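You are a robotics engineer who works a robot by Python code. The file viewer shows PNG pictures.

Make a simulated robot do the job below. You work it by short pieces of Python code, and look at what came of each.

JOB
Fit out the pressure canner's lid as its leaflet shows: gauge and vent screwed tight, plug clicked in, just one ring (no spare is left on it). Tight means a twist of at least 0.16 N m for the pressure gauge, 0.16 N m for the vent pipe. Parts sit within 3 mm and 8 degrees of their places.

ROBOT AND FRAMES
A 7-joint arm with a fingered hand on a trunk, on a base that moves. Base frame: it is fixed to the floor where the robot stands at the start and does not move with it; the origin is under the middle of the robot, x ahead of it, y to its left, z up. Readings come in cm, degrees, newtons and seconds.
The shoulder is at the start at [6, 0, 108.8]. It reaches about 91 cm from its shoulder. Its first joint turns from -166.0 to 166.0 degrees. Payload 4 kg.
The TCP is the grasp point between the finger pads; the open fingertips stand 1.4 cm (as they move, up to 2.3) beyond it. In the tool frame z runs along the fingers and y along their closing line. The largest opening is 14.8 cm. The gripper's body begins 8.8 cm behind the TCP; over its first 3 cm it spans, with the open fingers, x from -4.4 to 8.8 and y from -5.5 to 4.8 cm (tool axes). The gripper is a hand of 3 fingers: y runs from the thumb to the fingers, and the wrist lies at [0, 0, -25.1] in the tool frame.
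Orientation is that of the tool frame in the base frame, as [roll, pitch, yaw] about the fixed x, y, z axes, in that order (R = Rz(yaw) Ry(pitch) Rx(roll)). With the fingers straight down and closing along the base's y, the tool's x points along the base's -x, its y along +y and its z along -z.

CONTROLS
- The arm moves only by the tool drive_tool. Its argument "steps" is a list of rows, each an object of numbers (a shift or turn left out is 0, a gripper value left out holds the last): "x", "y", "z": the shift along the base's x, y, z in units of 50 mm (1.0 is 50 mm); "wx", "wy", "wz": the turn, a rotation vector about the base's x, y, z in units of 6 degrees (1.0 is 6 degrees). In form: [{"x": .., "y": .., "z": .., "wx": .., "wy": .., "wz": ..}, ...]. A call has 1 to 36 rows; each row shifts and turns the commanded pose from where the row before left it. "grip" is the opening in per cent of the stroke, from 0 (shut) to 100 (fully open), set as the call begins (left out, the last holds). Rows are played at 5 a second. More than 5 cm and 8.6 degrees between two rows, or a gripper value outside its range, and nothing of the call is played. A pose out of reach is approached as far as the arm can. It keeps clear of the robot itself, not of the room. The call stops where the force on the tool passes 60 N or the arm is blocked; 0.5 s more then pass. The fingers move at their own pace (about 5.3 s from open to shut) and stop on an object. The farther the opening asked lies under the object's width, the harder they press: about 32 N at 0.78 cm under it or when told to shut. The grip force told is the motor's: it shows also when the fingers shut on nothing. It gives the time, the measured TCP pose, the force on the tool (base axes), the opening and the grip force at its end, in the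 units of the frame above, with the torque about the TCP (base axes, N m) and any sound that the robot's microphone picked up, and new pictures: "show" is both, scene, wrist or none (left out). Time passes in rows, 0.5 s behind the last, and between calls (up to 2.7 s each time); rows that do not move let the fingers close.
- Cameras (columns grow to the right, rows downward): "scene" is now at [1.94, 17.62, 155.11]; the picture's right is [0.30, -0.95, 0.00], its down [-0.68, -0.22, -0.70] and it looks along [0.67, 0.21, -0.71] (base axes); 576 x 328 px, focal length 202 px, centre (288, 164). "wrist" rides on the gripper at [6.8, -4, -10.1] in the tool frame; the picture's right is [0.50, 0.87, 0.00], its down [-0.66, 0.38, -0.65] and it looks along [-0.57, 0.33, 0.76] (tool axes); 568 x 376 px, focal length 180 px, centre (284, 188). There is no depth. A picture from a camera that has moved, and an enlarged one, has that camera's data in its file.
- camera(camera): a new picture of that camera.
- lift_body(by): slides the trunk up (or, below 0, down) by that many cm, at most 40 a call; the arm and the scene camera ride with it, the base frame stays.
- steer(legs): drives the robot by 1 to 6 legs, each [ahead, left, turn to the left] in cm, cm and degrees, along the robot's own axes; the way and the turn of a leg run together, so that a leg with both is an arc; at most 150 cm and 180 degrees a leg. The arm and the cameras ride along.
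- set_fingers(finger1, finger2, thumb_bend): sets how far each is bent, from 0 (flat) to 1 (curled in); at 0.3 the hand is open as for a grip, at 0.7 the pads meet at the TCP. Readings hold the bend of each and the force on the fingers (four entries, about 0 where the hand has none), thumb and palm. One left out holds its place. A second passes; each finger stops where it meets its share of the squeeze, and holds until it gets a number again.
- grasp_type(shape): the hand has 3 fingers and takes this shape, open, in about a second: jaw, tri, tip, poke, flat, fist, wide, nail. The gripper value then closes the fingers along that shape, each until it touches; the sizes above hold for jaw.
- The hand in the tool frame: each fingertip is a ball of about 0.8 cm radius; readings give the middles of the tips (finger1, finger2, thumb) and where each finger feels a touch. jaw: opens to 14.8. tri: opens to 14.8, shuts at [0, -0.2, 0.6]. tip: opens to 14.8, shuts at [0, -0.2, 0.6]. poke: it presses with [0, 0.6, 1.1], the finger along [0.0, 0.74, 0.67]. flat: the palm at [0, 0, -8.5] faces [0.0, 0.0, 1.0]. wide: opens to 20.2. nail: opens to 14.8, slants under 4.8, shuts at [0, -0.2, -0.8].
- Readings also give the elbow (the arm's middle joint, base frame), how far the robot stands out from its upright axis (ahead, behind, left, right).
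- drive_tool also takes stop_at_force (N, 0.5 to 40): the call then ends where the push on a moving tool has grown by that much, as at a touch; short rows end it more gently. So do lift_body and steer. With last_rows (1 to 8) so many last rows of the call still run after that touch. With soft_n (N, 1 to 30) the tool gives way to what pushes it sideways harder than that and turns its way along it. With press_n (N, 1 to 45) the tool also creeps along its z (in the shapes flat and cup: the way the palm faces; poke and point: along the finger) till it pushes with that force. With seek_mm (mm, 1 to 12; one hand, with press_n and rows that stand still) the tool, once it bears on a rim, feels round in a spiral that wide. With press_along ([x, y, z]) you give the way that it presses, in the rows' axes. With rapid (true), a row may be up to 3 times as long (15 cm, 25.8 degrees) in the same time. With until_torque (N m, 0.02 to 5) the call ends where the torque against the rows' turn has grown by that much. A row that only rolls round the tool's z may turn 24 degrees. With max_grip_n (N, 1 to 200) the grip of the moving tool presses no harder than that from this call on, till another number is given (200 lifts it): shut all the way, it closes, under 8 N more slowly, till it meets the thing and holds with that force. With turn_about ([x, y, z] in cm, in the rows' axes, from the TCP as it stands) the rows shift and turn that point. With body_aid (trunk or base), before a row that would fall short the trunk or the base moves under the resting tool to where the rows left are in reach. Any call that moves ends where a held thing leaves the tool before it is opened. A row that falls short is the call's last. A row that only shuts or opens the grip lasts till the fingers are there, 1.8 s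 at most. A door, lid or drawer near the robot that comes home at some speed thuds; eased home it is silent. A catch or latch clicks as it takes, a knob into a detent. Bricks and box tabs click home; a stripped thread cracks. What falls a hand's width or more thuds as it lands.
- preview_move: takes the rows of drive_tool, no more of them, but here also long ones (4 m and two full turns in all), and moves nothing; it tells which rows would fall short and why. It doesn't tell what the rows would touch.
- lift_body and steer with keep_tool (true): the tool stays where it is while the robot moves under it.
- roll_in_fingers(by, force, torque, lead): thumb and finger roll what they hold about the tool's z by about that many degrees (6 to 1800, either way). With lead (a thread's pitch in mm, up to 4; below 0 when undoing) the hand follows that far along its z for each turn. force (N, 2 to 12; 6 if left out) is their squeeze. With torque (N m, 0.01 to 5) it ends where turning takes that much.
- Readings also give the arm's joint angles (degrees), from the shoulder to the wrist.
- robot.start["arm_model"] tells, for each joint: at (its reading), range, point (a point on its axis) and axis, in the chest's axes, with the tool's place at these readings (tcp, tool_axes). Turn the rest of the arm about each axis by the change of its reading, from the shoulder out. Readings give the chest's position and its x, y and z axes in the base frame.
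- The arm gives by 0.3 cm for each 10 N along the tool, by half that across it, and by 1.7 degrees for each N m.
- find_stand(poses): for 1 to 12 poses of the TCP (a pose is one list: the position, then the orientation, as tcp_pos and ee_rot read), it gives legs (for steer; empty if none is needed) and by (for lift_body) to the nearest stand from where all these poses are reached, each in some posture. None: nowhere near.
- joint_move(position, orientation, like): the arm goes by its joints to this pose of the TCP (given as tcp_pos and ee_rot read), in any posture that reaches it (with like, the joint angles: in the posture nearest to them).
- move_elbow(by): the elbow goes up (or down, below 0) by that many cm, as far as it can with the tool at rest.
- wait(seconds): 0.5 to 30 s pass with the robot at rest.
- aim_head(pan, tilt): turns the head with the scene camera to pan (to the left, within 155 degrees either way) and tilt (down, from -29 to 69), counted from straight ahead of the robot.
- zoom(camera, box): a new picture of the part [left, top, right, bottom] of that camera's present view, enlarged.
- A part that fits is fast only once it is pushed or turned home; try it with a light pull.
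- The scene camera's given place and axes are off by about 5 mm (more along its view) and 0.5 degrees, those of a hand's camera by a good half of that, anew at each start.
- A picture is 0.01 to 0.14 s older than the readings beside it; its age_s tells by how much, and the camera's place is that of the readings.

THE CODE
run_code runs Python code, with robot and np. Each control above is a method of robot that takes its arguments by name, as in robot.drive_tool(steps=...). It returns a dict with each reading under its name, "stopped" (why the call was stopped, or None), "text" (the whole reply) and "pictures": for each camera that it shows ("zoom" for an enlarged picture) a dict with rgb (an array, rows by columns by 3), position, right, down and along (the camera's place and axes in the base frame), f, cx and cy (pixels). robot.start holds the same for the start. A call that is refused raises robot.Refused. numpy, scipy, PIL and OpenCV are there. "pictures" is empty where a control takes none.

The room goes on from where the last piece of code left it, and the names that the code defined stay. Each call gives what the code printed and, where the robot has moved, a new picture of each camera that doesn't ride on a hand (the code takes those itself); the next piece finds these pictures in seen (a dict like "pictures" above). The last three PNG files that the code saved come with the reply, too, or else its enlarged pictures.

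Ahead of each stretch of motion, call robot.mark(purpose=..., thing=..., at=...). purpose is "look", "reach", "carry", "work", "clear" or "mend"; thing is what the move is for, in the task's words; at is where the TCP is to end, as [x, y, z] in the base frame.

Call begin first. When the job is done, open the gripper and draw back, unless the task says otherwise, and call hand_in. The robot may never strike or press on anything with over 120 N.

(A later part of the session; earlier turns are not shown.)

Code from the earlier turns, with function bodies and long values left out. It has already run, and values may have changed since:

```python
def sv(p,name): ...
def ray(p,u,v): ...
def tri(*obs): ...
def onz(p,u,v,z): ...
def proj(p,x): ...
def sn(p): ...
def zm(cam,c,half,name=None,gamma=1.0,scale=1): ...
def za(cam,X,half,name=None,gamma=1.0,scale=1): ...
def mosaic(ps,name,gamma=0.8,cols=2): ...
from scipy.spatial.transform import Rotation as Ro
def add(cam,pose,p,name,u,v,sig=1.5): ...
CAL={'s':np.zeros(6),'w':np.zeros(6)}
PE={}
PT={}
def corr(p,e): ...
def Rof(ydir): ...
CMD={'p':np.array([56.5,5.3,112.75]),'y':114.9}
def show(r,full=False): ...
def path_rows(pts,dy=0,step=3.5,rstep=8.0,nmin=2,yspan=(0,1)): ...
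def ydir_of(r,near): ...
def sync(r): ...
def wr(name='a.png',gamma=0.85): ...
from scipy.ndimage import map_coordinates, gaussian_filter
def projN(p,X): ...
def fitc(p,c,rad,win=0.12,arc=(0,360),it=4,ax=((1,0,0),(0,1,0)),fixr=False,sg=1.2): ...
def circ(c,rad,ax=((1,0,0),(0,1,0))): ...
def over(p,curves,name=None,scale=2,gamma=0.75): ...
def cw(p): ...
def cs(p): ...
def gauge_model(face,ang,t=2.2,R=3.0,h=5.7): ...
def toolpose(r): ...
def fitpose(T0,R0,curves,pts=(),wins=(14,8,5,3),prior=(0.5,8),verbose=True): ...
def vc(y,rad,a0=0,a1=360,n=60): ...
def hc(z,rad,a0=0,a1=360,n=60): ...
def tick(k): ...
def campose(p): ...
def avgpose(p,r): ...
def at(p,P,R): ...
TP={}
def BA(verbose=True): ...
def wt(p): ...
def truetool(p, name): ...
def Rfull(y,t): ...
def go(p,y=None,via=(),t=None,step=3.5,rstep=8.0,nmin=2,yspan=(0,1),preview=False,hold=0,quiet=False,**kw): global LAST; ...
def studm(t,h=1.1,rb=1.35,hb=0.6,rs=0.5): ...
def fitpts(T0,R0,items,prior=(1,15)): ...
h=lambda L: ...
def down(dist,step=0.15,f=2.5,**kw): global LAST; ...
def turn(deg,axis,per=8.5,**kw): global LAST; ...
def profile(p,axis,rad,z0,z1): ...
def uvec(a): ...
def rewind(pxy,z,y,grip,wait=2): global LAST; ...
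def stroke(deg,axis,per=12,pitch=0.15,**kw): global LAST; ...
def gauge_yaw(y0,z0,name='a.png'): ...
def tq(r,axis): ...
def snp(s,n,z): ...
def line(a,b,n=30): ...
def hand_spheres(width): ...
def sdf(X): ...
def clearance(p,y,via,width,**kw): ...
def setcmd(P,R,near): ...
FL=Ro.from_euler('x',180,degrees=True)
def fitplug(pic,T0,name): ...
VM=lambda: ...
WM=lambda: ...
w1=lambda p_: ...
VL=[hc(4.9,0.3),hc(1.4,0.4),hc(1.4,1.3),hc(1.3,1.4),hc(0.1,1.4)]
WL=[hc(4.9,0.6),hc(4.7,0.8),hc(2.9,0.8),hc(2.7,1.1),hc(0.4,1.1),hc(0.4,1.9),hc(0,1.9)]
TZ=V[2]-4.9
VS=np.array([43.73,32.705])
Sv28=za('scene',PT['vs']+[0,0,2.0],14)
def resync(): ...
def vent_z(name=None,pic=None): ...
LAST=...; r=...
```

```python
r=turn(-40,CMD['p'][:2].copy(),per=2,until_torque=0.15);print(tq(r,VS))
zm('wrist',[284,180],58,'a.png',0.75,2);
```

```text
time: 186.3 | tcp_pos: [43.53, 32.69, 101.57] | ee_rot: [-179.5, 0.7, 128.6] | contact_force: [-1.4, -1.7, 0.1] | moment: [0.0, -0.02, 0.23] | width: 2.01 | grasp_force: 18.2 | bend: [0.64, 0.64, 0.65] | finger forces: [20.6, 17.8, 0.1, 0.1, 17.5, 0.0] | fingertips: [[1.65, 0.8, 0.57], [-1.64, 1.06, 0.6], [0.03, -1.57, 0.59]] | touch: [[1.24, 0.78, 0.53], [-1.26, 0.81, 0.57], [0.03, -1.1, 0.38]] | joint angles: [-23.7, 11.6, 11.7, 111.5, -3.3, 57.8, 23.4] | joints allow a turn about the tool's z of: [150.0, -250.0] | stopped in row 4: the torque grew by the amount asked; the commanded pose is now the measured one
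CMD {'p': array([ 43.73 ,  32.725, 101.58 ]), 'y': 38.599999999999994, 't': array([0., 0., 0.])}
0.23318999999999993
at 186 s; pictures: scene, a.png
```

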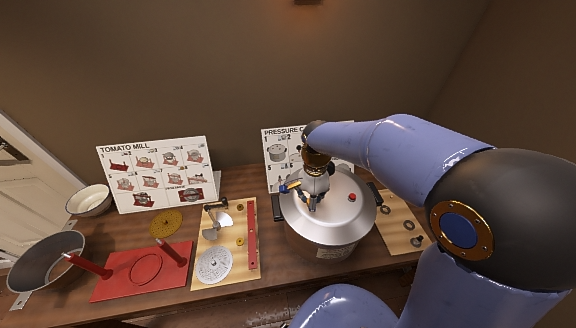

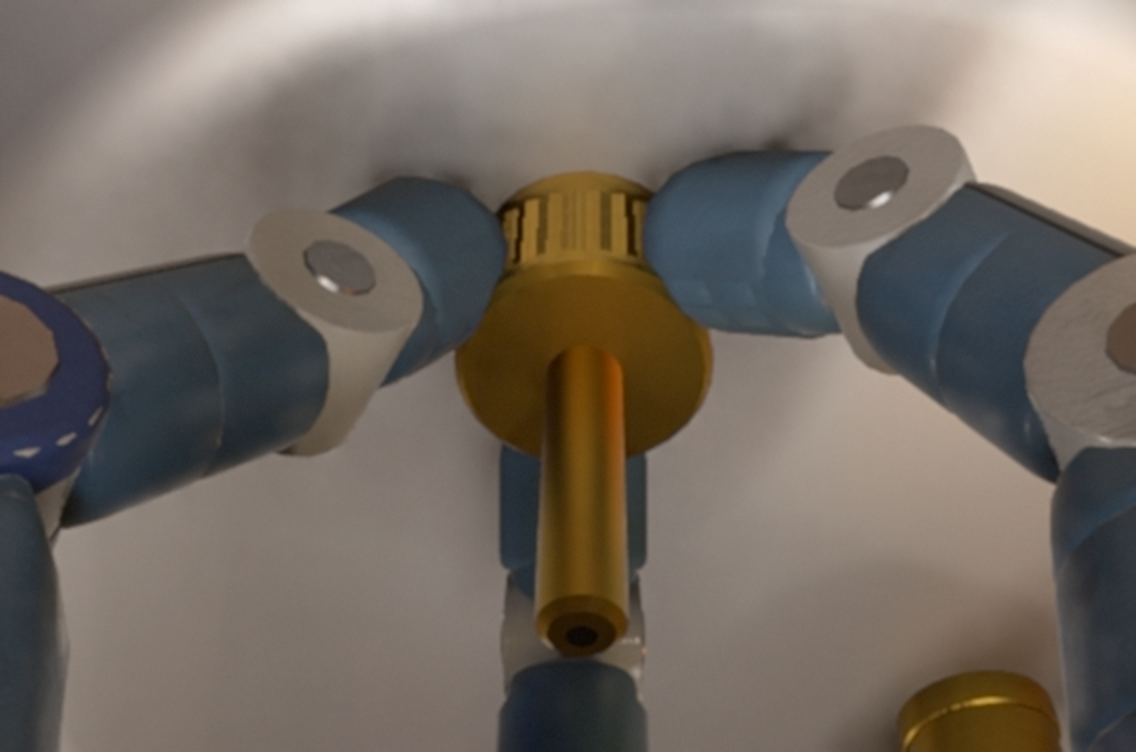

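```python
r=robot.wait(seconds=0.5);LAST=r;show(r)
if r['moment'][2]>=0.2:
    robot.mark(purpose='clear',thing='vent pipe',at=[43.6,32.7,101.6])
    r=robot.drive_tool(steps=[{'x':0}],grip=27);LAST=r;show(r)
    Wv30=zm('wrist',[284,196],58,'c.png',0.75,2);TP['w30']=avgpose(Wv30,r)
    setcmd(*TP['w30'],38);print(CMD)
    P0=CMD['p'].copy();Wt=PT['wtop'];tgt=np.r_[Wt[:2],85.0]
    via=[P0+[0,0,9],P0+[0,0,11],[55,17,112],[70.5,-0.5,108],[70.1,0,96]]
    clearance(tgt,125,via,4,yspan=(0.1,0.9));go(tgt,125,via,t=np.zeros(3),yspan=(0.1,0.9),preview=True)
```

```text
time: 186.8 | tcp_pos: [43.56, 32.64, 101.58] | ee_rot: [-179.5, 0.6, 128.5] | contact_force: [-1.7, -1.3, 0.6] | mean force: [-1.37, -0.7, 0.64] | moment: [-0.04, -0.04, 0.25] | width: 2.01 | grasp_force: 18.7 | bend: [0.64, 0.64, 0.65] | finger forces: [20.8, 18.0, 0.1, 0.0, 16.9, 0.0] | fingertips: [[1.74, 0.9, 0.49], [-1.64, 1.06, 0.6], [0.03, -1.57, 0.59]] | touch: [[1.33, 0.7, 0.49], [-1.15, 0.87, 0.59], [0.04, -1.1, 0.52]] | joint angles: [-23.7, 11.6, 11.7, 111.5, -3.3, 57.8, 23.4]
time: 188.1 | tcp_pos: [43.6, 32.65, 101.56] | ee_rot: [-179.5, 0.6, 128.1] | contact_force: [0.0, -0.4, -0.5] | mean force: [-0.21, -0.18, 0.36] | moment: [0.03, 0.05, 0.02] | width: 4.13 | grasp_force: 0.1 | bend: [0.59, 0.59, 0.59] | finger forces: [0.0, 0.1, 0.0, 0.1, 0.1, 0.0] | fingertips: [[2.49, 1.42, 0.56], [-2.4, 1.39, 0.61], [0.02, -2.86, 0.66]] | joint angles: [-23.7, 11.7, 11.6, 111.5, -3.2, 57.8, 23.8] | joints allow a turn about the tool's z of: [150.0, -250.0]
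{'p': array([ 43.635,  32.633, 101.573]), 'y': np.float64(38.07299365124217), 't': array([ 0.009, -0.01 ,  0.   ])}
{'handle': (3.75, array([ 43.6,  32.6, 101.9])), 'pot': (3.85, array([ 43.6,  32.6, 101.9])), 'lid': (0.65, array([ 43.6,  32.6, 101.9])), 'gauge': (5.67, array([ 43.6,  32.6, 101.9]))}
20 every row is in reach
fingertips at the last pose, as now bent (base frame): [[67.2, -0.3, 84.3], [71.2, 2.5, 84.3], [71.6, -2.3, 84.3]]
[[ 43.6  32.6 102.5]
 [ 44.5  31.5 108.1]
 [ 48.4  26.4 110.2]
 [ 52.8  20.9 110. ]
 [ 57.   15.6 108.7]
 [ 61.2  10.5 106.5]
 [ 65.1   5.8 103.2]
 [ 68.3   2.1  98.3]
 [ 69.9   0.2  91.8]
 [ 70.1  -0.   86. ]]
at 188 s; pictures: scene, c.png
```

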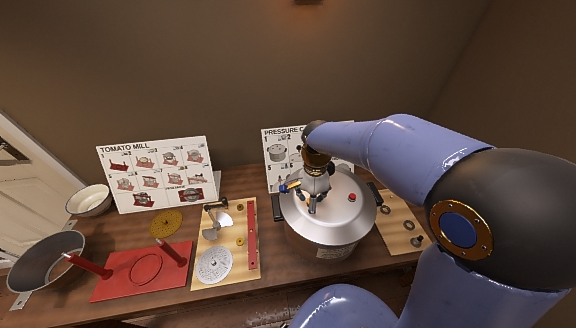

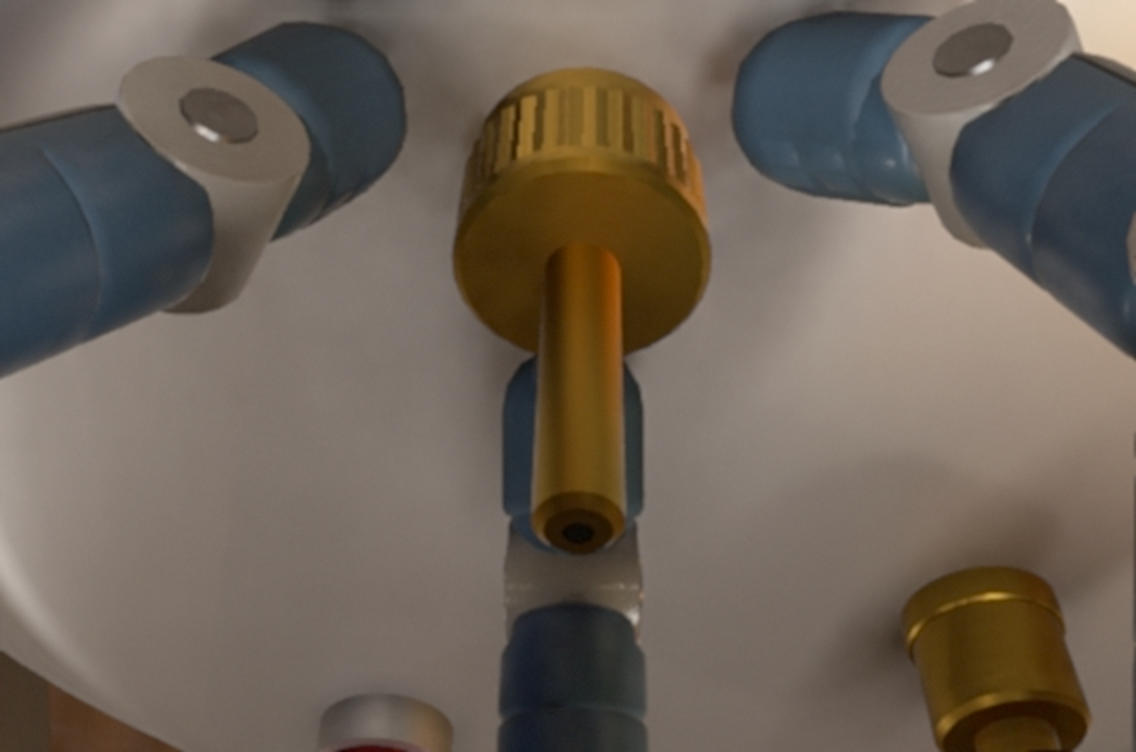

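```python
robot.mark(purpose='reach',thing='weight',at=[70.1,0.0,79.6])
tgt=np.r_[Wt[:2],84.2]
clearance(tgt,-25,via,4,yspan=(0.15,0.9))
r=go(tgt,-25,via,t=np.zeros(3),yspan=(0.15,0.9),step=3.2)
W31=wr();TP['w31']=avgpose(W31,r)
Ww31=zm('wrist',[284,150],40)
q=cw(at(Ww31,*TP['w31']));c,rad,e=fitc(q,PT['wtop'],0.617,0.12,fixr=True);print('wtop',c,rad,e,TP['w31'][0])
over(q,[c-[0,0,4.9]+k for k in WL],'b.png');
Sv31=za('scene',np.r_[VS,103],11);over(cs(Sv31),[np.r_[VS,100.33]+k for k in VL]+[circ(PT['vb'],1.28)],'c.png');print(vent_z())
```

```text
{'handle': (3.75, array([ 43.6,  32.6, 101.8])), 'pot': (3.85, array([ 43.6,  32.6, 101.8])), 'lid': (0.65, array([ 43.6,  32.6, 101.8])), 'gauge': (5.67, array([ 43.6,  32.6, 101.8]))}
time: 192.9 | tcp_pos: [70.11, -0.05, 84.18] | ee_rot: [-179.9, 0.1, 65.3] | contact_force: [0.3, -0.6, 0.0] | moment: [0.03, 0.0, -0.02] | width: 4.13 | grasp_force: 0.0 | bend: [0.59, 0.59, 0.59] | finger forces: [0.0, 0.0, 0.1, 0.0, 0.1, 0.0] | fingertips: [[2.49, 1.42, 0.56], [-2.4, 1.39, 0.61], [0.02, -2.86, 0.66]] | joint angles: [14.1, 40.1, -13.1, 102.9, 13.7, 38.6, 14.7] | joints allow a turn about the tool's z of: [190.0, -240.0]
wtop [70.009 -0.173 82.204] 0.6170007235665239 0.019881511947613006 [70.161 -0.06  84.143]
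100.34
at 193 s; pictures: scene, a.png, b.png, c.png
```

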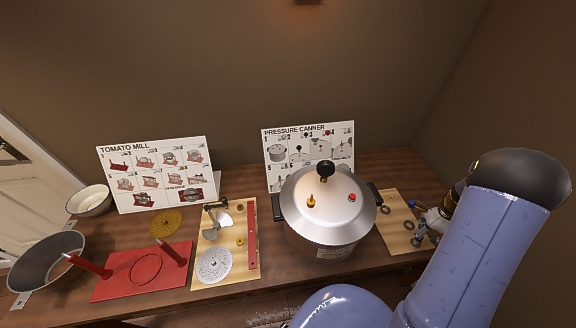

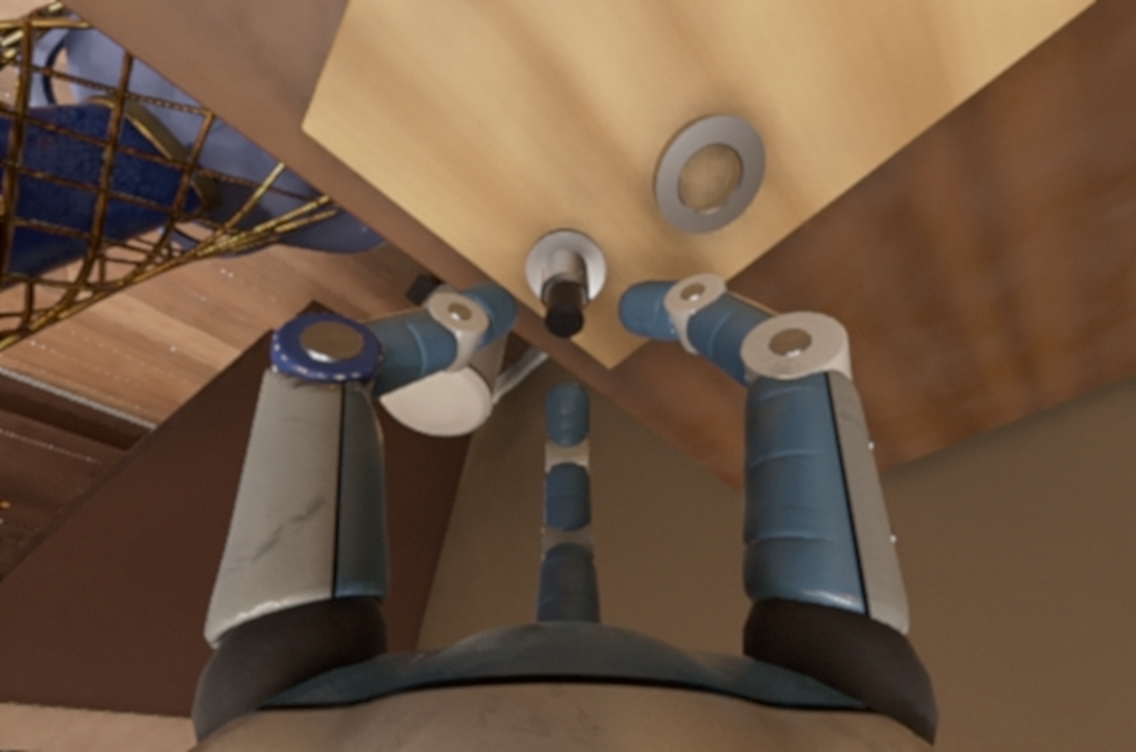

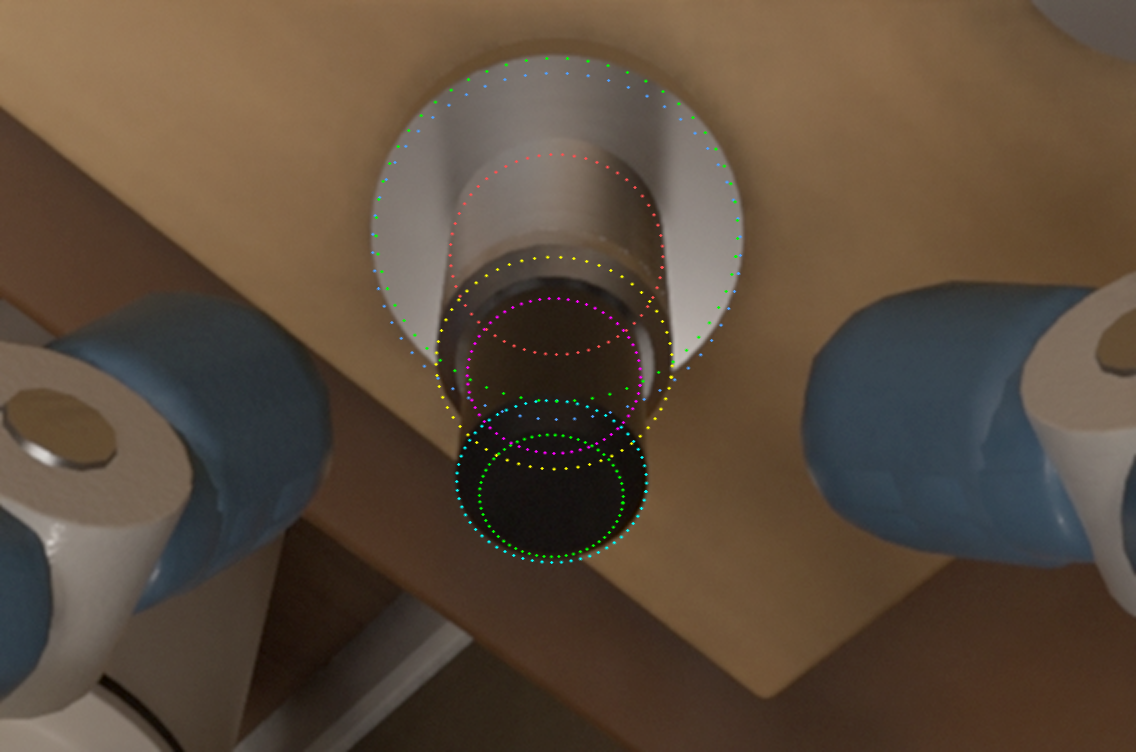

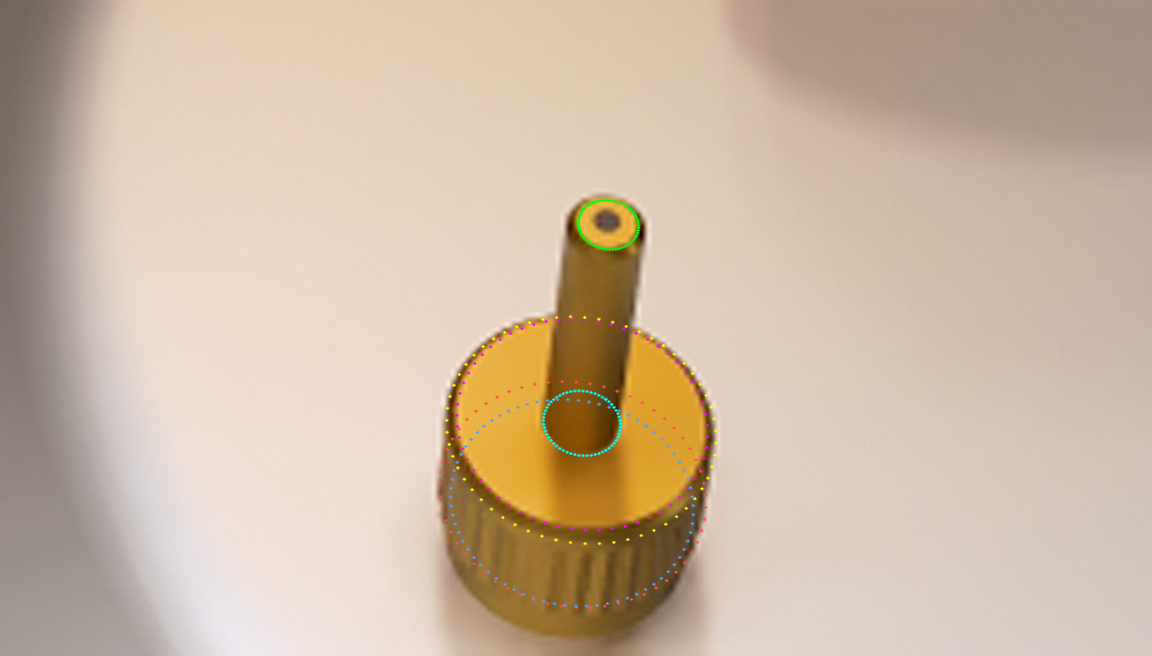

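```python
c,rad,e=fitc(q,[70.0,0.0,TZ+0.4],1.9,0.08,(-30,220));print('flange',c,rad,e);cwgt=c
Wr31=zm('wrist',[354,88],36);q2=cw(at(Wr31,*TP['w31']));c2,rad,e=fitc(q2,PT['r1'],2.12,0.15);print('r1',c2,rad,e)
add('w','w31',at(Wr31,*TP['w31']),'r1',*proj(q2,c2),1)
setcmd(*TP['w31'],-25)
tgt=np.r_[cwgt[:2],TZ+1.75+0.52]
r=go(tgt,-25,via=[tgt+[0,0,3]],t=np.zeros(3),step=1.5,grip=24)
r=robot.drive_tool(steps=[{'x':0}]*2,grip=0,max_grip_n=10);LAST=r;show(r)
Ww32=zm('wrist',[284,180],52)
over(wt(Ww32),[np.array([0,0,2.2])+FL.apply(k) for k in WL],'b.png');
```

```text
flange [70.004 -0.023 77.689] 1.9096326168856113 0.0029650433021255473
r1 [75.413  4.549 78.163] 2.1073124447245895 0.0025042847134435497
time: 194.4 | tcp_pos: [69.88, 0.07, 79.53] | ee_rot: [-179.9, -0.2, 64.9] | contact_force: [0.2, -0.2, -1.5] | moment: [-0.02, -0.01, -0.01] | width: 3.5 | grasp_force: 0.1 | bend: [0.61, 0.61, 0.61] | finger forces: [0.0, 0.0, 0.0, 0.1, 0.0, 0.1] | fingertips: [[2.14, 1.33, 0.63], [-2.2, 1.3, 0.54], [0.06, -2.54, 0.59]] | joint angles: [15.2, 45.5, -11.5, 103.0, 15.3, 33.0, 14.0] | joints allow a turn about the tool's z of: [190.0, -250.0]
time: 195.9 | tcp_pos: [69.88, 0.04, 79.5] | ee_rot: [-179.9, -0.2, 64.9] | contact_force: [0.8, -0.1, 0.2] | mean force: [0.07, -0.04, -0.06] | moment: [0.01, -0.02, 0.0] | width: 1.72 | grasp_force: 10.0 | bend: [0.65, 0.65, 0.66] | finger forces: [8.7, 9.1, 0.0, 0.0, 8.9, 0.0] | fingertips: [[1.52, 0.86, 0.53], [-1.38, 0.93, 0.61], [0.04, -1.47, 0.59]] | touch: [[1.01, 0.6, 0.51], [-0.99, 0.6, 0.59], [-0.05, -0.89, 0.55]] | joint angles: [15.2, 45.6, -11.4, 103.1, 15.3, 32.9, 13.9] | joints allow a turn about the tool's z of: [190.0, -250.0]
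at 196 s; pictures: scene, b.png
```

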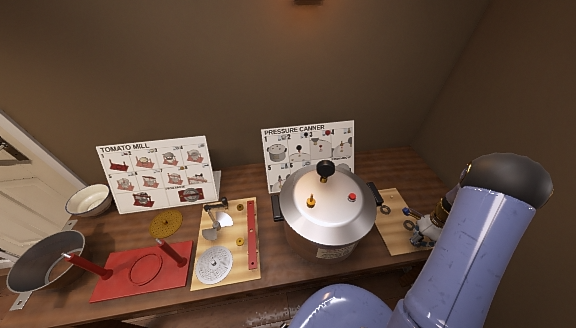

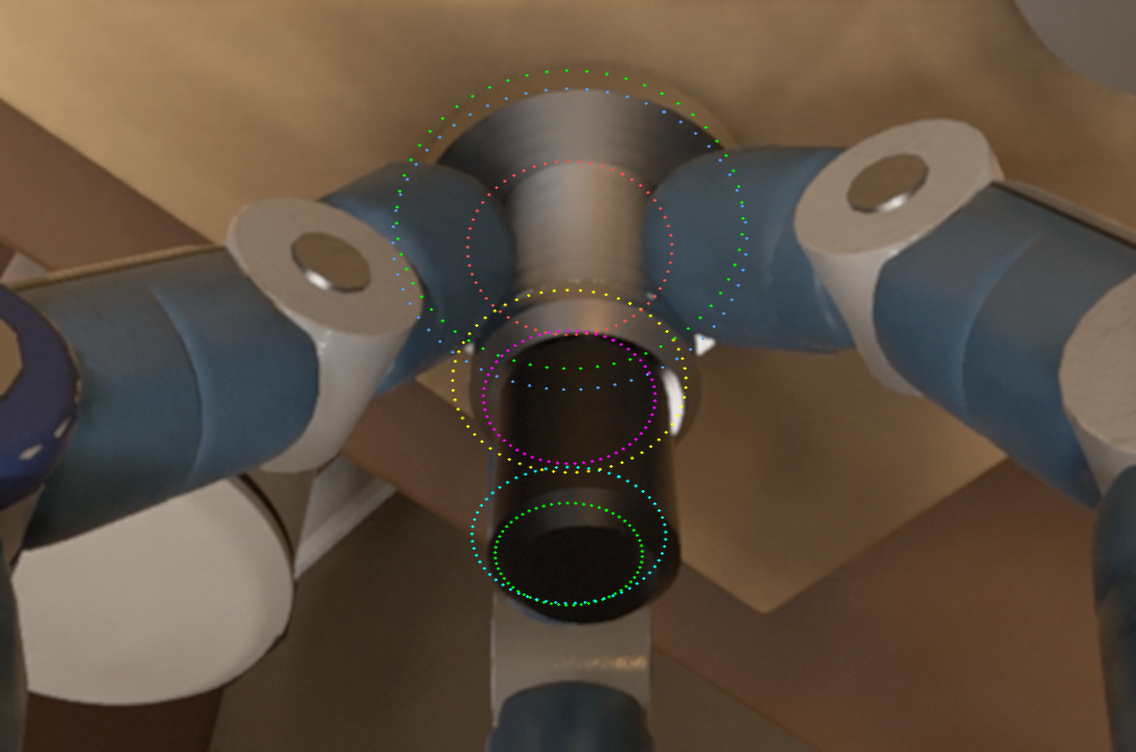

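```python
robot.mark(purpose='carry',thing='weight',at=[43.7,32.7,105.0])
P0=CMD['p'].copy();tgt=np.r_[VS,108.9]
via=[P0+[0,0,8],P0+[0,0,18],P0+[0,0,32],[56,17,114],tgt+[0.5,-0.6,3.5]]
clearance(tgt,-25,via,2)
r=go(tgt,-25,via,step=3.0)
W33=wr();TP['w33']=avgpose(W33,r)
Ww33=zm('wrist',[284,170],56,'b.png',0.6,2)
Sw33=za('scene',np.r_[VS,107],14,'c.png',0.6,2)
```

```text
{'handle': (7.48, array([70. ,  0. , 85.5])), 'pot': (10.53, array([70. ,  0. , 85.5])), 'lid': (7.7, array([ 43.7,  32.7, 108.9])), 'gauge': (5.57, array([ 43.7,  32.7, 108.9]))}
time: 201.1 | tcp_pos: [43.67, 32.8, 108.77] | ee_rot: [180.0, -0.1, 64.9] | contact_force: [-0.6, 0.2, -0.6] | moment: [0.0, -0.01, 0.0] | width: 1.67 | grasp_force: 10.4 | bend: [0.65, 0.65, 0.66] | finger forces: [7.9, 9.2, 0.1, 0.0, 9.5, 0.0] | fingertips: [[1.54, 0.87, 0.49], [-1.48, 0.74, 0.6], [0.04, -1.47, 0.59]] | touch: [[0.98, 0.6, 0.48], [-0.96, 0.59, 0.55], [-0.05, -0.88, 0.57]] | joint angles: [-27.9, 7.1, 6.6, 103.5, -0.8, 69.5, 84.8] | joints allow a turn about the tool's z of: [90.0, -260.0]
at 201 s; pictures: scene, a.png, b.png, c.png
```

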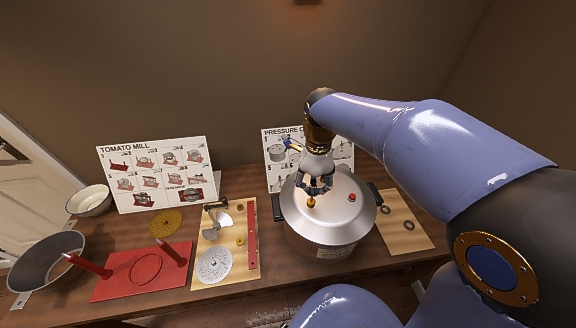

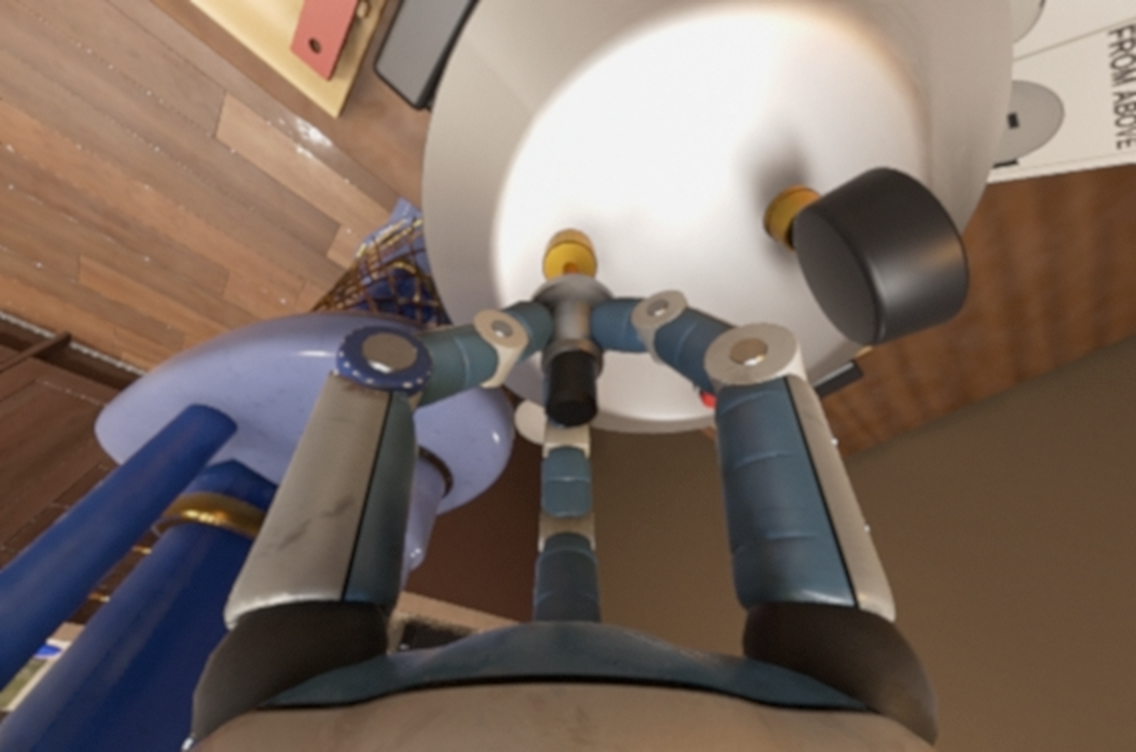

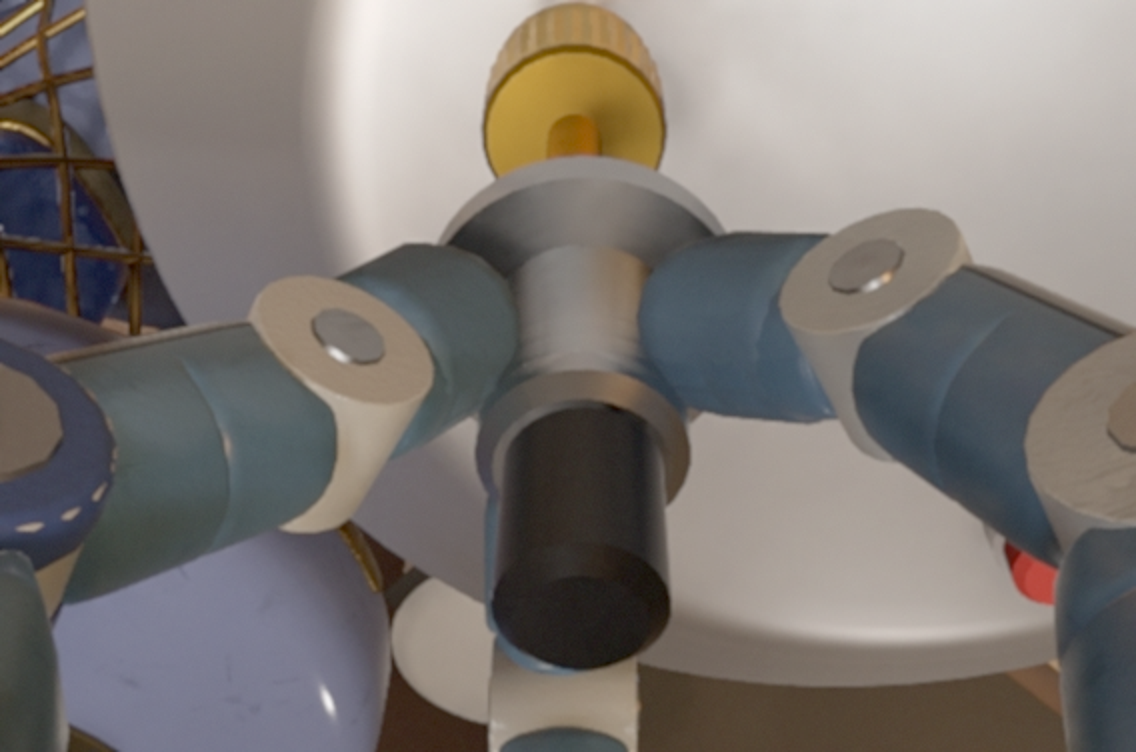

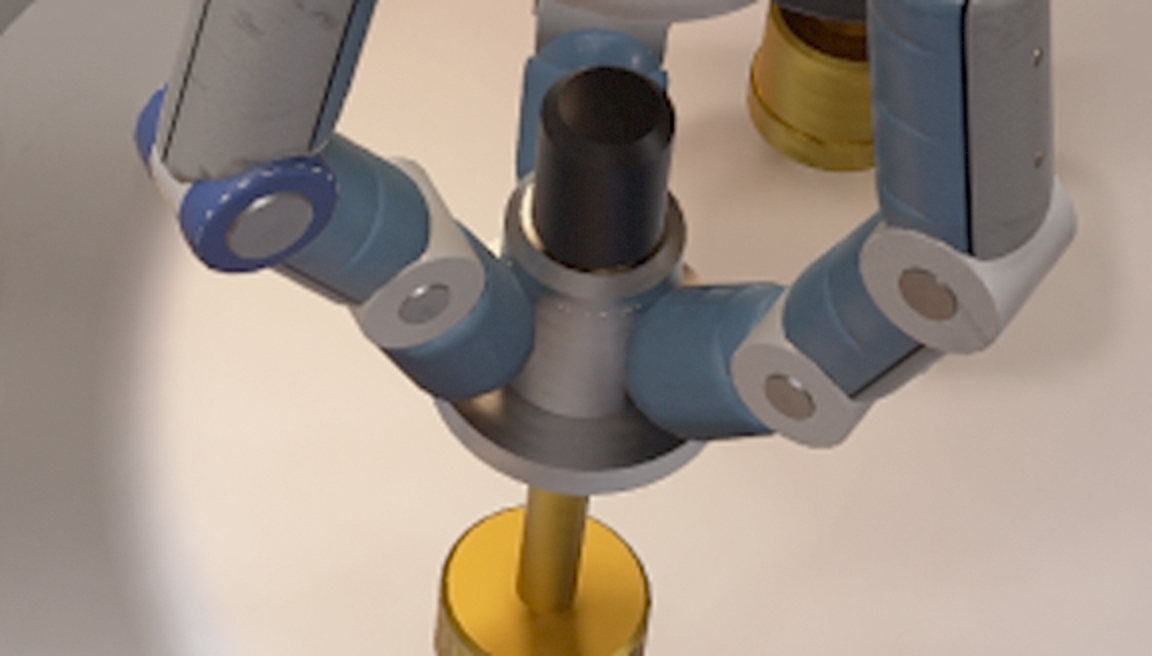

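```python
b=cs(Sv31);c,rad,e=fitc(b,np.r_[VS,101.73],1.3,0.05,fixr=True);print('collar scene',c,e);add('s','s1',Sv31,'vc',*proj(b,c),1)
q=cw(at(Ww33,*TP['w33']));c,rad,e=fitc(q,np.r_[VS,101.73],1.3,0.1,(-10,200),fixr=True);print('collar wrist',c,e);add('w','w33',at(Ww33,*TP['w33']),'vc',*proj(q,c),0.7)
add('s','s1',Sv31,'vt',607/2,220.5/2,1);add('w','w30',at(Wv30,*TP['w30']),'vt',578/2,533/2,0.7)
q=cw(at(Wv30,*TP['w30']));c,rad,e=fitc(q,np.r_[VS,101.63],1.4,0.1,(215,455),fixr=True);print('collar w30',c,e)
add('w','w33',at(Ww33,*TP['w33']),'tw33',582/2,620/2,1);add('s','s1',Sw33,'tw33',608/2,106/2,1)
BA()
P_,R_=truetool(Ww33,'w33');print(P_,PT['tw33'])
a=corr(at(Ww33,*TP['w33']),CAL['w']+PE['w33']);b=cs(Sw33)
T,R=fitpose(PT['tw33']-[0,0,4.9],Ro.identity(),[(a,hc(0.4,1.9,45,145),1),(a,hc(0,1.9,45,145),1),(b,hc(0.4,1.9,160,260),1),(b,hc(0,1.9,160,260),1)],pts=[(a,[0,0,4.9],[582/2,620/2],4),(b,[0,0,4.9],[608/2,106/2],4)],wins=(4,4,3,2))
over(a,[T+R.apply(k) for k in WL]+[circ(PT['vc'],1.3),circ(PT['vt'],0.4)],'a.png',gamma=0.6);over(b,[T+R.apply(k) for k in WL]+[circ(PT['vc'],1.3),circ(PT['vt'],0.4)],'b.png',gamma=0.6);
```

```text
collar scene [ 43.744  32.734 101.73 ] 0.008833591547269037
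collar wrist [ 43.739  32.753 101.73 ] 0.005438004387873008
collar w30 [ 43.812  32.707 101.63 ] 0.006612491873533521
bush [ 54.43  24.32 100.56] [0.03 0.03 0.24]
dial [83.4  14.58 82.73] [0.06 0.04 0.26]
gb [ 54.65  35.59 100.28] [0.03 0.04 0.25]
gs [ 54.65  35.61 101.35] [0.04 0.05 0.25]
plug [69.23 15.2  78.88] [0.05 0.04 0.26]
r1 [75.44  4.52 78.14] [0.03 0.03 0.25]
r2 [75.82 14.84 78.14] [0.04 0.04 0.27]
vb [ 43.74  32.71 100.26] [0.03 0.03 0.25]
vc [ 43.76  32.74 101.72] [0.05 0.04 0.26]
vs [ 43.74  32.72 101.35] [0.03 0.03 0.25]
vt [ 43.71  32.72 105.32] [0.08 0.04 0.26]
vtop [65.79  5.43 82.17] [0.04 0.03 0.25]
wtop [70.1  -0.02 82.18] [0.05 0.03 0.26]
scene [ 0.3  -0.17  0.97 -0.11 -0.26  0.29] [0.12 0.19 0.23 0.11 0.11 0.1 ]
wrist [ 0.08  0.13  0.22 -0.08 -0.4   0.26] [0.04 0.16 0.19 0.08 0.09 0.07]
rms 0.29 []
[ 43.694  32.816 108.774] [ 43.815  32.815 111.58 ]
fit [ 43.851  32.912 106.258] axis [ 0.001 -0.118  0.993] ydir 93.4 med 0.28
at 201 s; pictures: a.png, b.png
```

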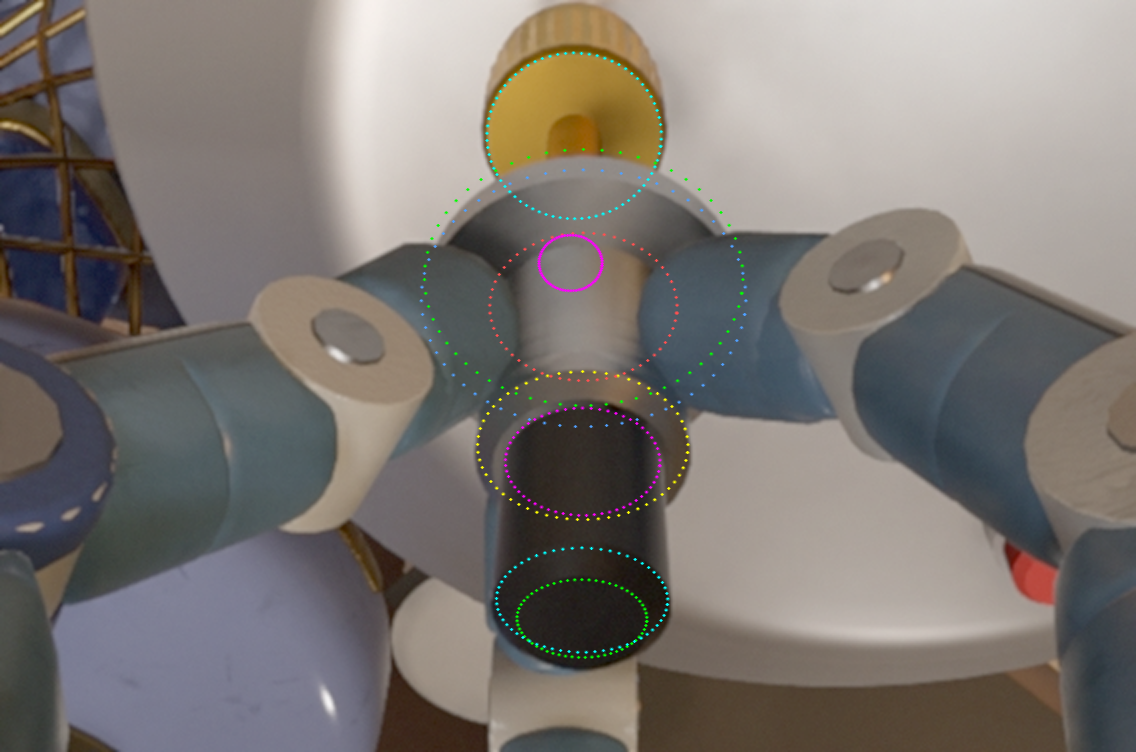

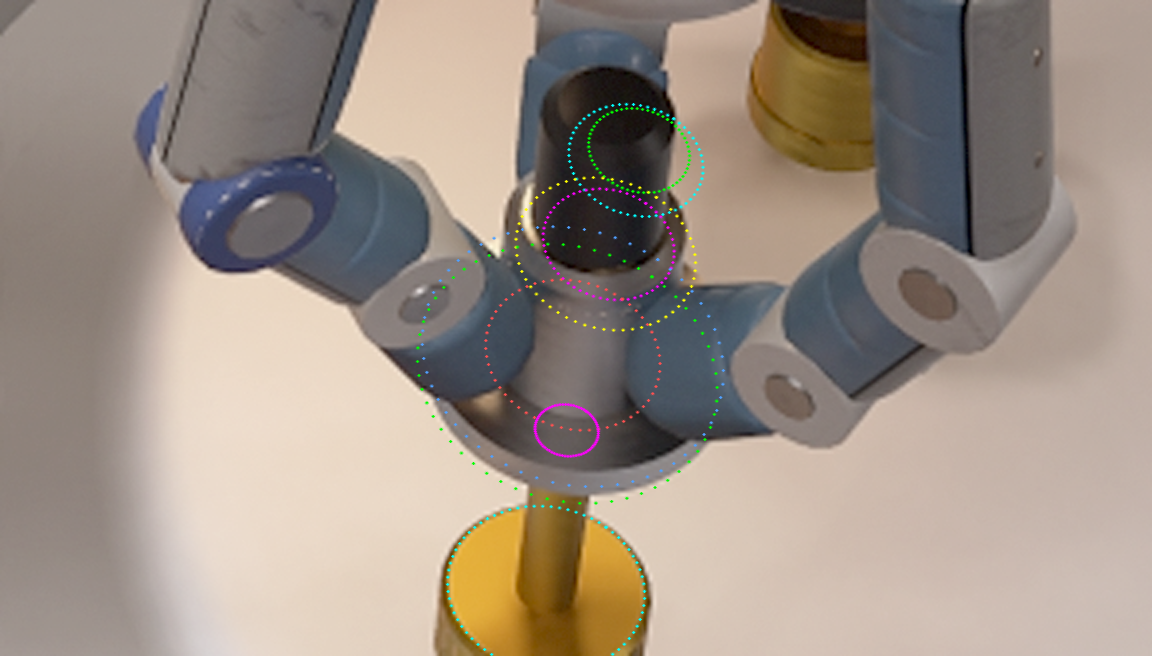

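```python
tiny=np.array([[0,0,4.9],[0.001,0,4.9]])
T,R=fitpts(PT['tw33']-[0,0,4.9],Ro.identity(),[(a,hc(0.4,1.9,0,180),h([(455,240),(500,203),(580,179),(650,193),(712,232)]),1),(a,hc(0,1.9,0,180),h([(445,230),(500,178),(580,156),(660,174),(720,226)]),1),
 (b,hc(0.4,1.9,120,300),h([(455,405),(500,450),(580,470),(640,462),(685,440)]),1),(b,hc(0,1.9,120,300),h([(445,422),(500,472),(580,493),(650,482),(702,448)]),1),(a,tiny,h([(582,620)]),2),(b,tiny,h([(608,106)]),2)])
over(a,[T+R.apply(k) for k in WL]+[circ(PT['vc'],1.3),circ(PT['vt'],0.4)],'a.png',gamma=0.6);over(b,[T+R.apply(k) for k in WL]+[circ(PT['vc'],1.3),circ(PT['vt'],0.4)],'b.png',gamma=0.6);
```

```text
fit [ 43.841  32.804 106.574] axis [-0.004 -0.016  1.   ] ydir 91.2 [ 3.2  2.   0.4  0.4  0.3  0.6  1.7  3.2  2.5  0.7  1.3  1.9  0.5  0.4
  0.6  1.2  2.7  2.6  2.3  2.   1.8 10.9]
at 201 s; pictures: a.png, b.png
```

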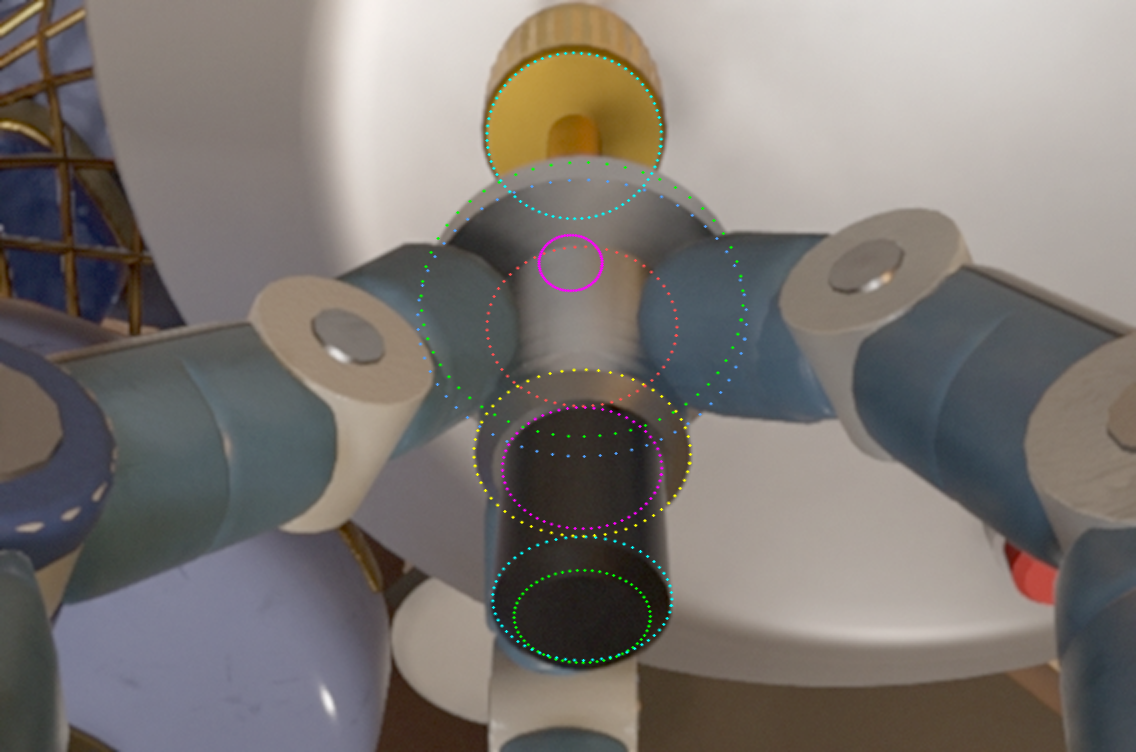

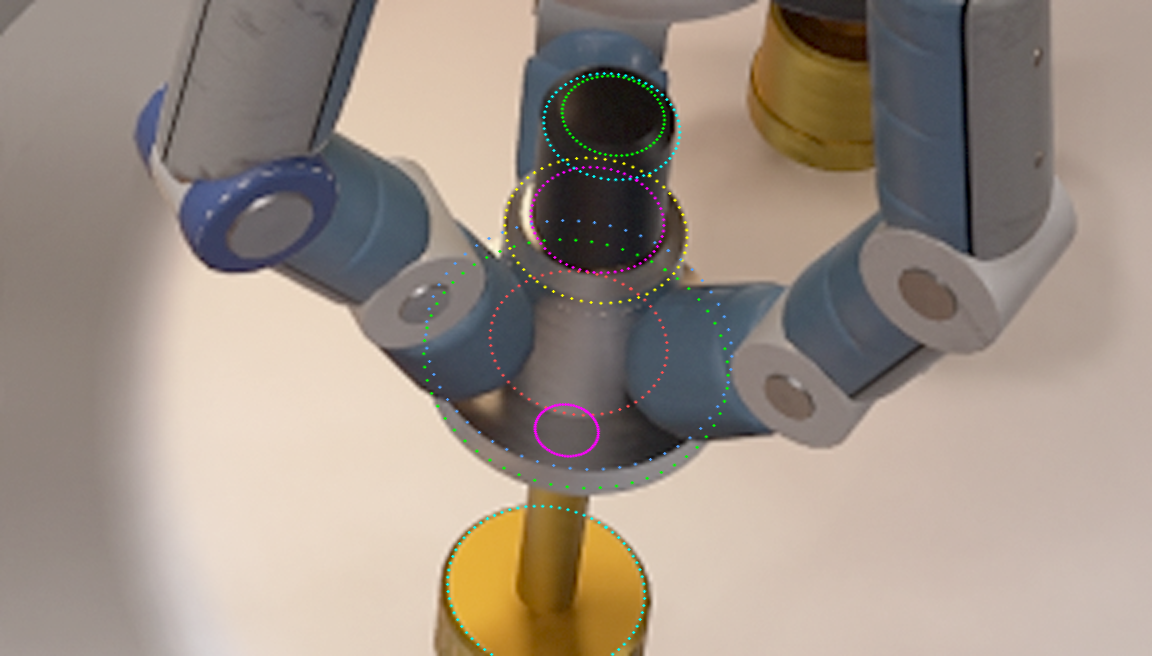

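```python
rows=[dict(x=-0.09/5,y=-0.09/5,z=-0.4/5),dict(z=-0.4/5)]+[dict(z=-0.2/5)]*19
r=robot.drive_tool(steps=rows,stop_at_force=3);LAST=r;show(r)
Ww34=zm('wrist',[284,170],56,'a.png',0.6,2);P_,R_=avgpose(Ww34,r);zb=106.5+P_[2]-108.774;print(P_,zb)
WL=[hc(5.05,0.6),hc(4.85,0.8),hc(3.0,0.8),hc(2.8,1.1),hc(0.5,1.1),hc(0.5,1.9),hc(0,1.9)]
Sw34=za('scene',np.r_[VS,104],14);over(cs(Sw34),[np.r_[43.74,32.72,zb]+k for k in WL]+[circ(PT['vb'],1.3)],'b.png',gamma=0.6);
```

```text
time: 205.6 | tcp_pos: [43.42, 32.77, 104.96] | ee_rot: [-179.9, -0.2, 64.9] | contact_force: [0.1, 1.1, -0.4] | moment: [-0.02, 0.02, 0.02] | width: 1.63 | grasp_force: 9.8 | bend: [0.65, 0.66, 0.66] | finger forces: [9.2, 9.4, 0.1, 0.0, 9.3, 0.0] | fingertips: [[1.54, 0.87, 0.49], [-1.57, 0.86, 0.48], [-0.06, -1.44, 0.63]] | touch: [[1.03, 0.61, 0.56], [-1.04, 0.61, 0.44], [-0.18, -0.89, 0.55]] | joint angles: [-27.9, 8.7, 6.6, 108.5, -1.0, 62.8, 85.0] | joints allow a turn about the tool's z of: [90.0, -260.0] | stopped in row 20: the force on the tool changed by as much as was asked; the commanded pose now lies on the row's line, as far along as the tool got
[ 43.525  32.665 104.995] 102.72076763534744
at 206 s; pictures: scene, a.png, b.png
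```

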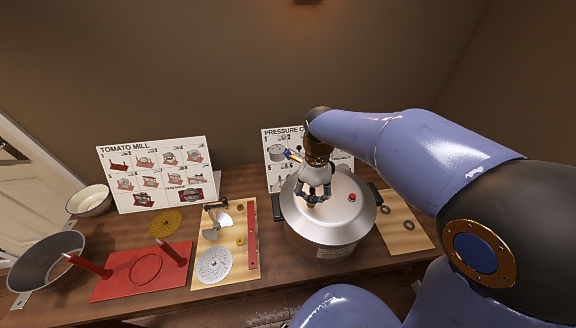

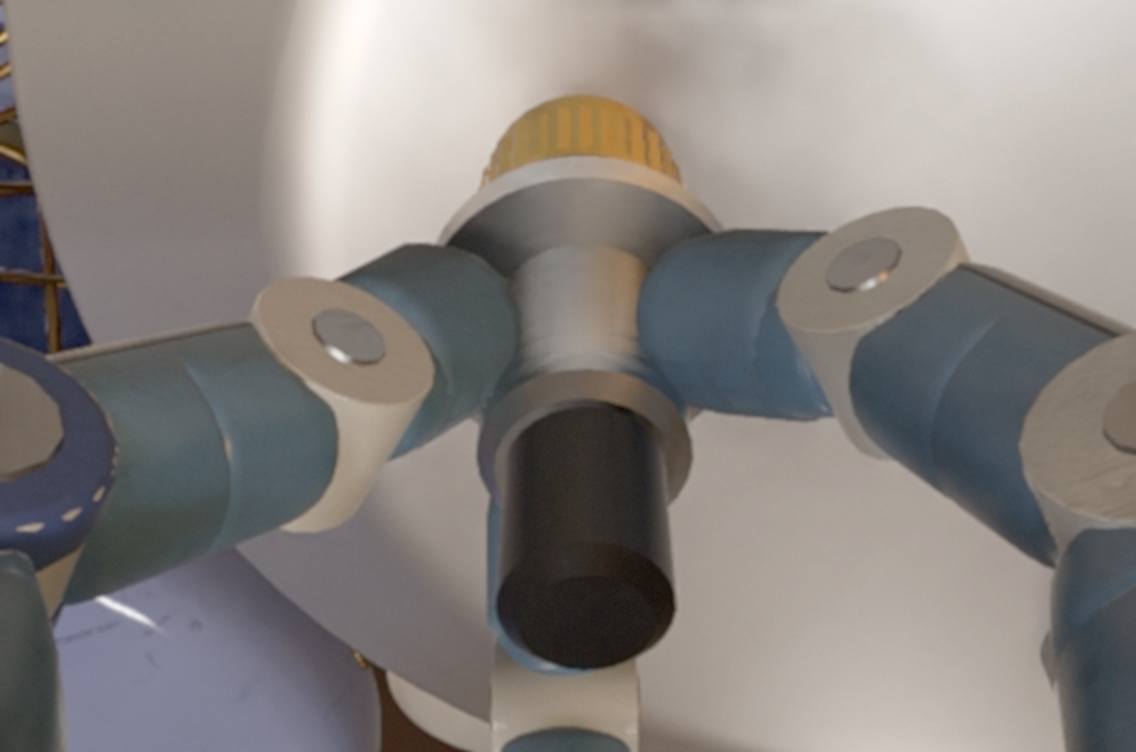

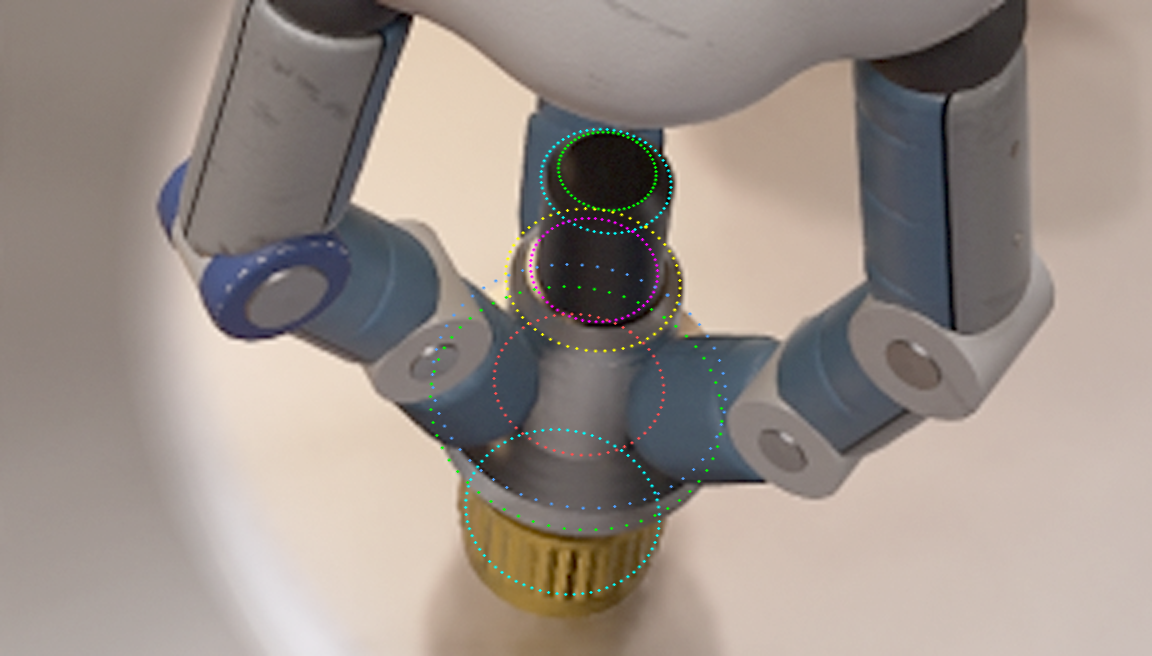

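```python
robot.mark(purpose='clear',thing='weight',at=[43.6,32.7,105.0])
r=robot.drive_tool(steps=[{'x':0}],grip=26);LAST=r;show(r)
Sw35=za('scene',np.r_[VS,104],14);over(cs(Sw35),[np.r_[43.74,32.72,zb]+k for k in WL]+[circ(PT['vb'],1.3)],'c.png',gamma=0.6);
setcmd(*avgpose(wr(None),r),-25);P0=CMD['p'].copy()
tgt=np.r_[PT['r1'][:2],81.5]
via=[P0+[0,0,8],P0+[0,0,10],[58,19,113],[76,4,108],[75.5,4.5,94]]
clearance(tgt,-25,via,5.6);go(tgt,-25,via,t=np.zeros(3),preview=True)
```

```text
time: 206.9 | tcp_pos: [43.42, 32.76, 104.97] | ee_rot: [-179.9, -0.2, 64.9] | contact_force: [0.3, 0.1, -0.2] | mean force: [0.17, 0.15, 0.12] | moment: [-0.02, 0.0, 0.01] | width: 3.78 | grasp_force: 0.1 | bend: [0.6, 0.6, 0.6] | finger forces: [0.1, 0.0, 0.0, 0.1, 0.0, 0.0] | fingertips: [[2.24, 1.31, 0.64], [-2.41, 1.31, 0.54], [0.03, -2.67, 0.55]] | joint angles: [-27.9, 8.7, 6.6, 108.5, -1.0, 62.8, 85.0] | joints allow a turn about the tool's z of: [90.0, -260.0]
{'handle': (6.99, array([ 69.4,   9.6, 102.9])), 'pot': (7.28, array([ 43.5,  32.7, 105.3])), 'lid': (4.08, array([ 43.5,  32.7, 105.3])), 'gauge': (3.54, array([ 43.5,  32.7, 105.3]))}
21 every row is in reach
fingertips at the last pose, as now bent (base frame): [[77.6, 6.1, 80.8], [75.6, 1.8, 80.8], [73.0, 5.7, 80.8]]
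[[ 43.5  32.7 106. ]
 [ 45.   31.3 111.1]
 [ 50.   26.7 112.2]
 [ 55.1  22.2 111.3]
 [ 60.1  17.8 109.5]
 [ 64.9  13.6 106.8]
 [ 69.3   9.8 103.1]
 [ 72.8   6.8  98. ]
 [ 74.9   5.   91.7]
 [ 75.4   4.5  84.8]
 [ 75.4   4.5  81.5]]
at 207 s; pictures: scene, c.png
```

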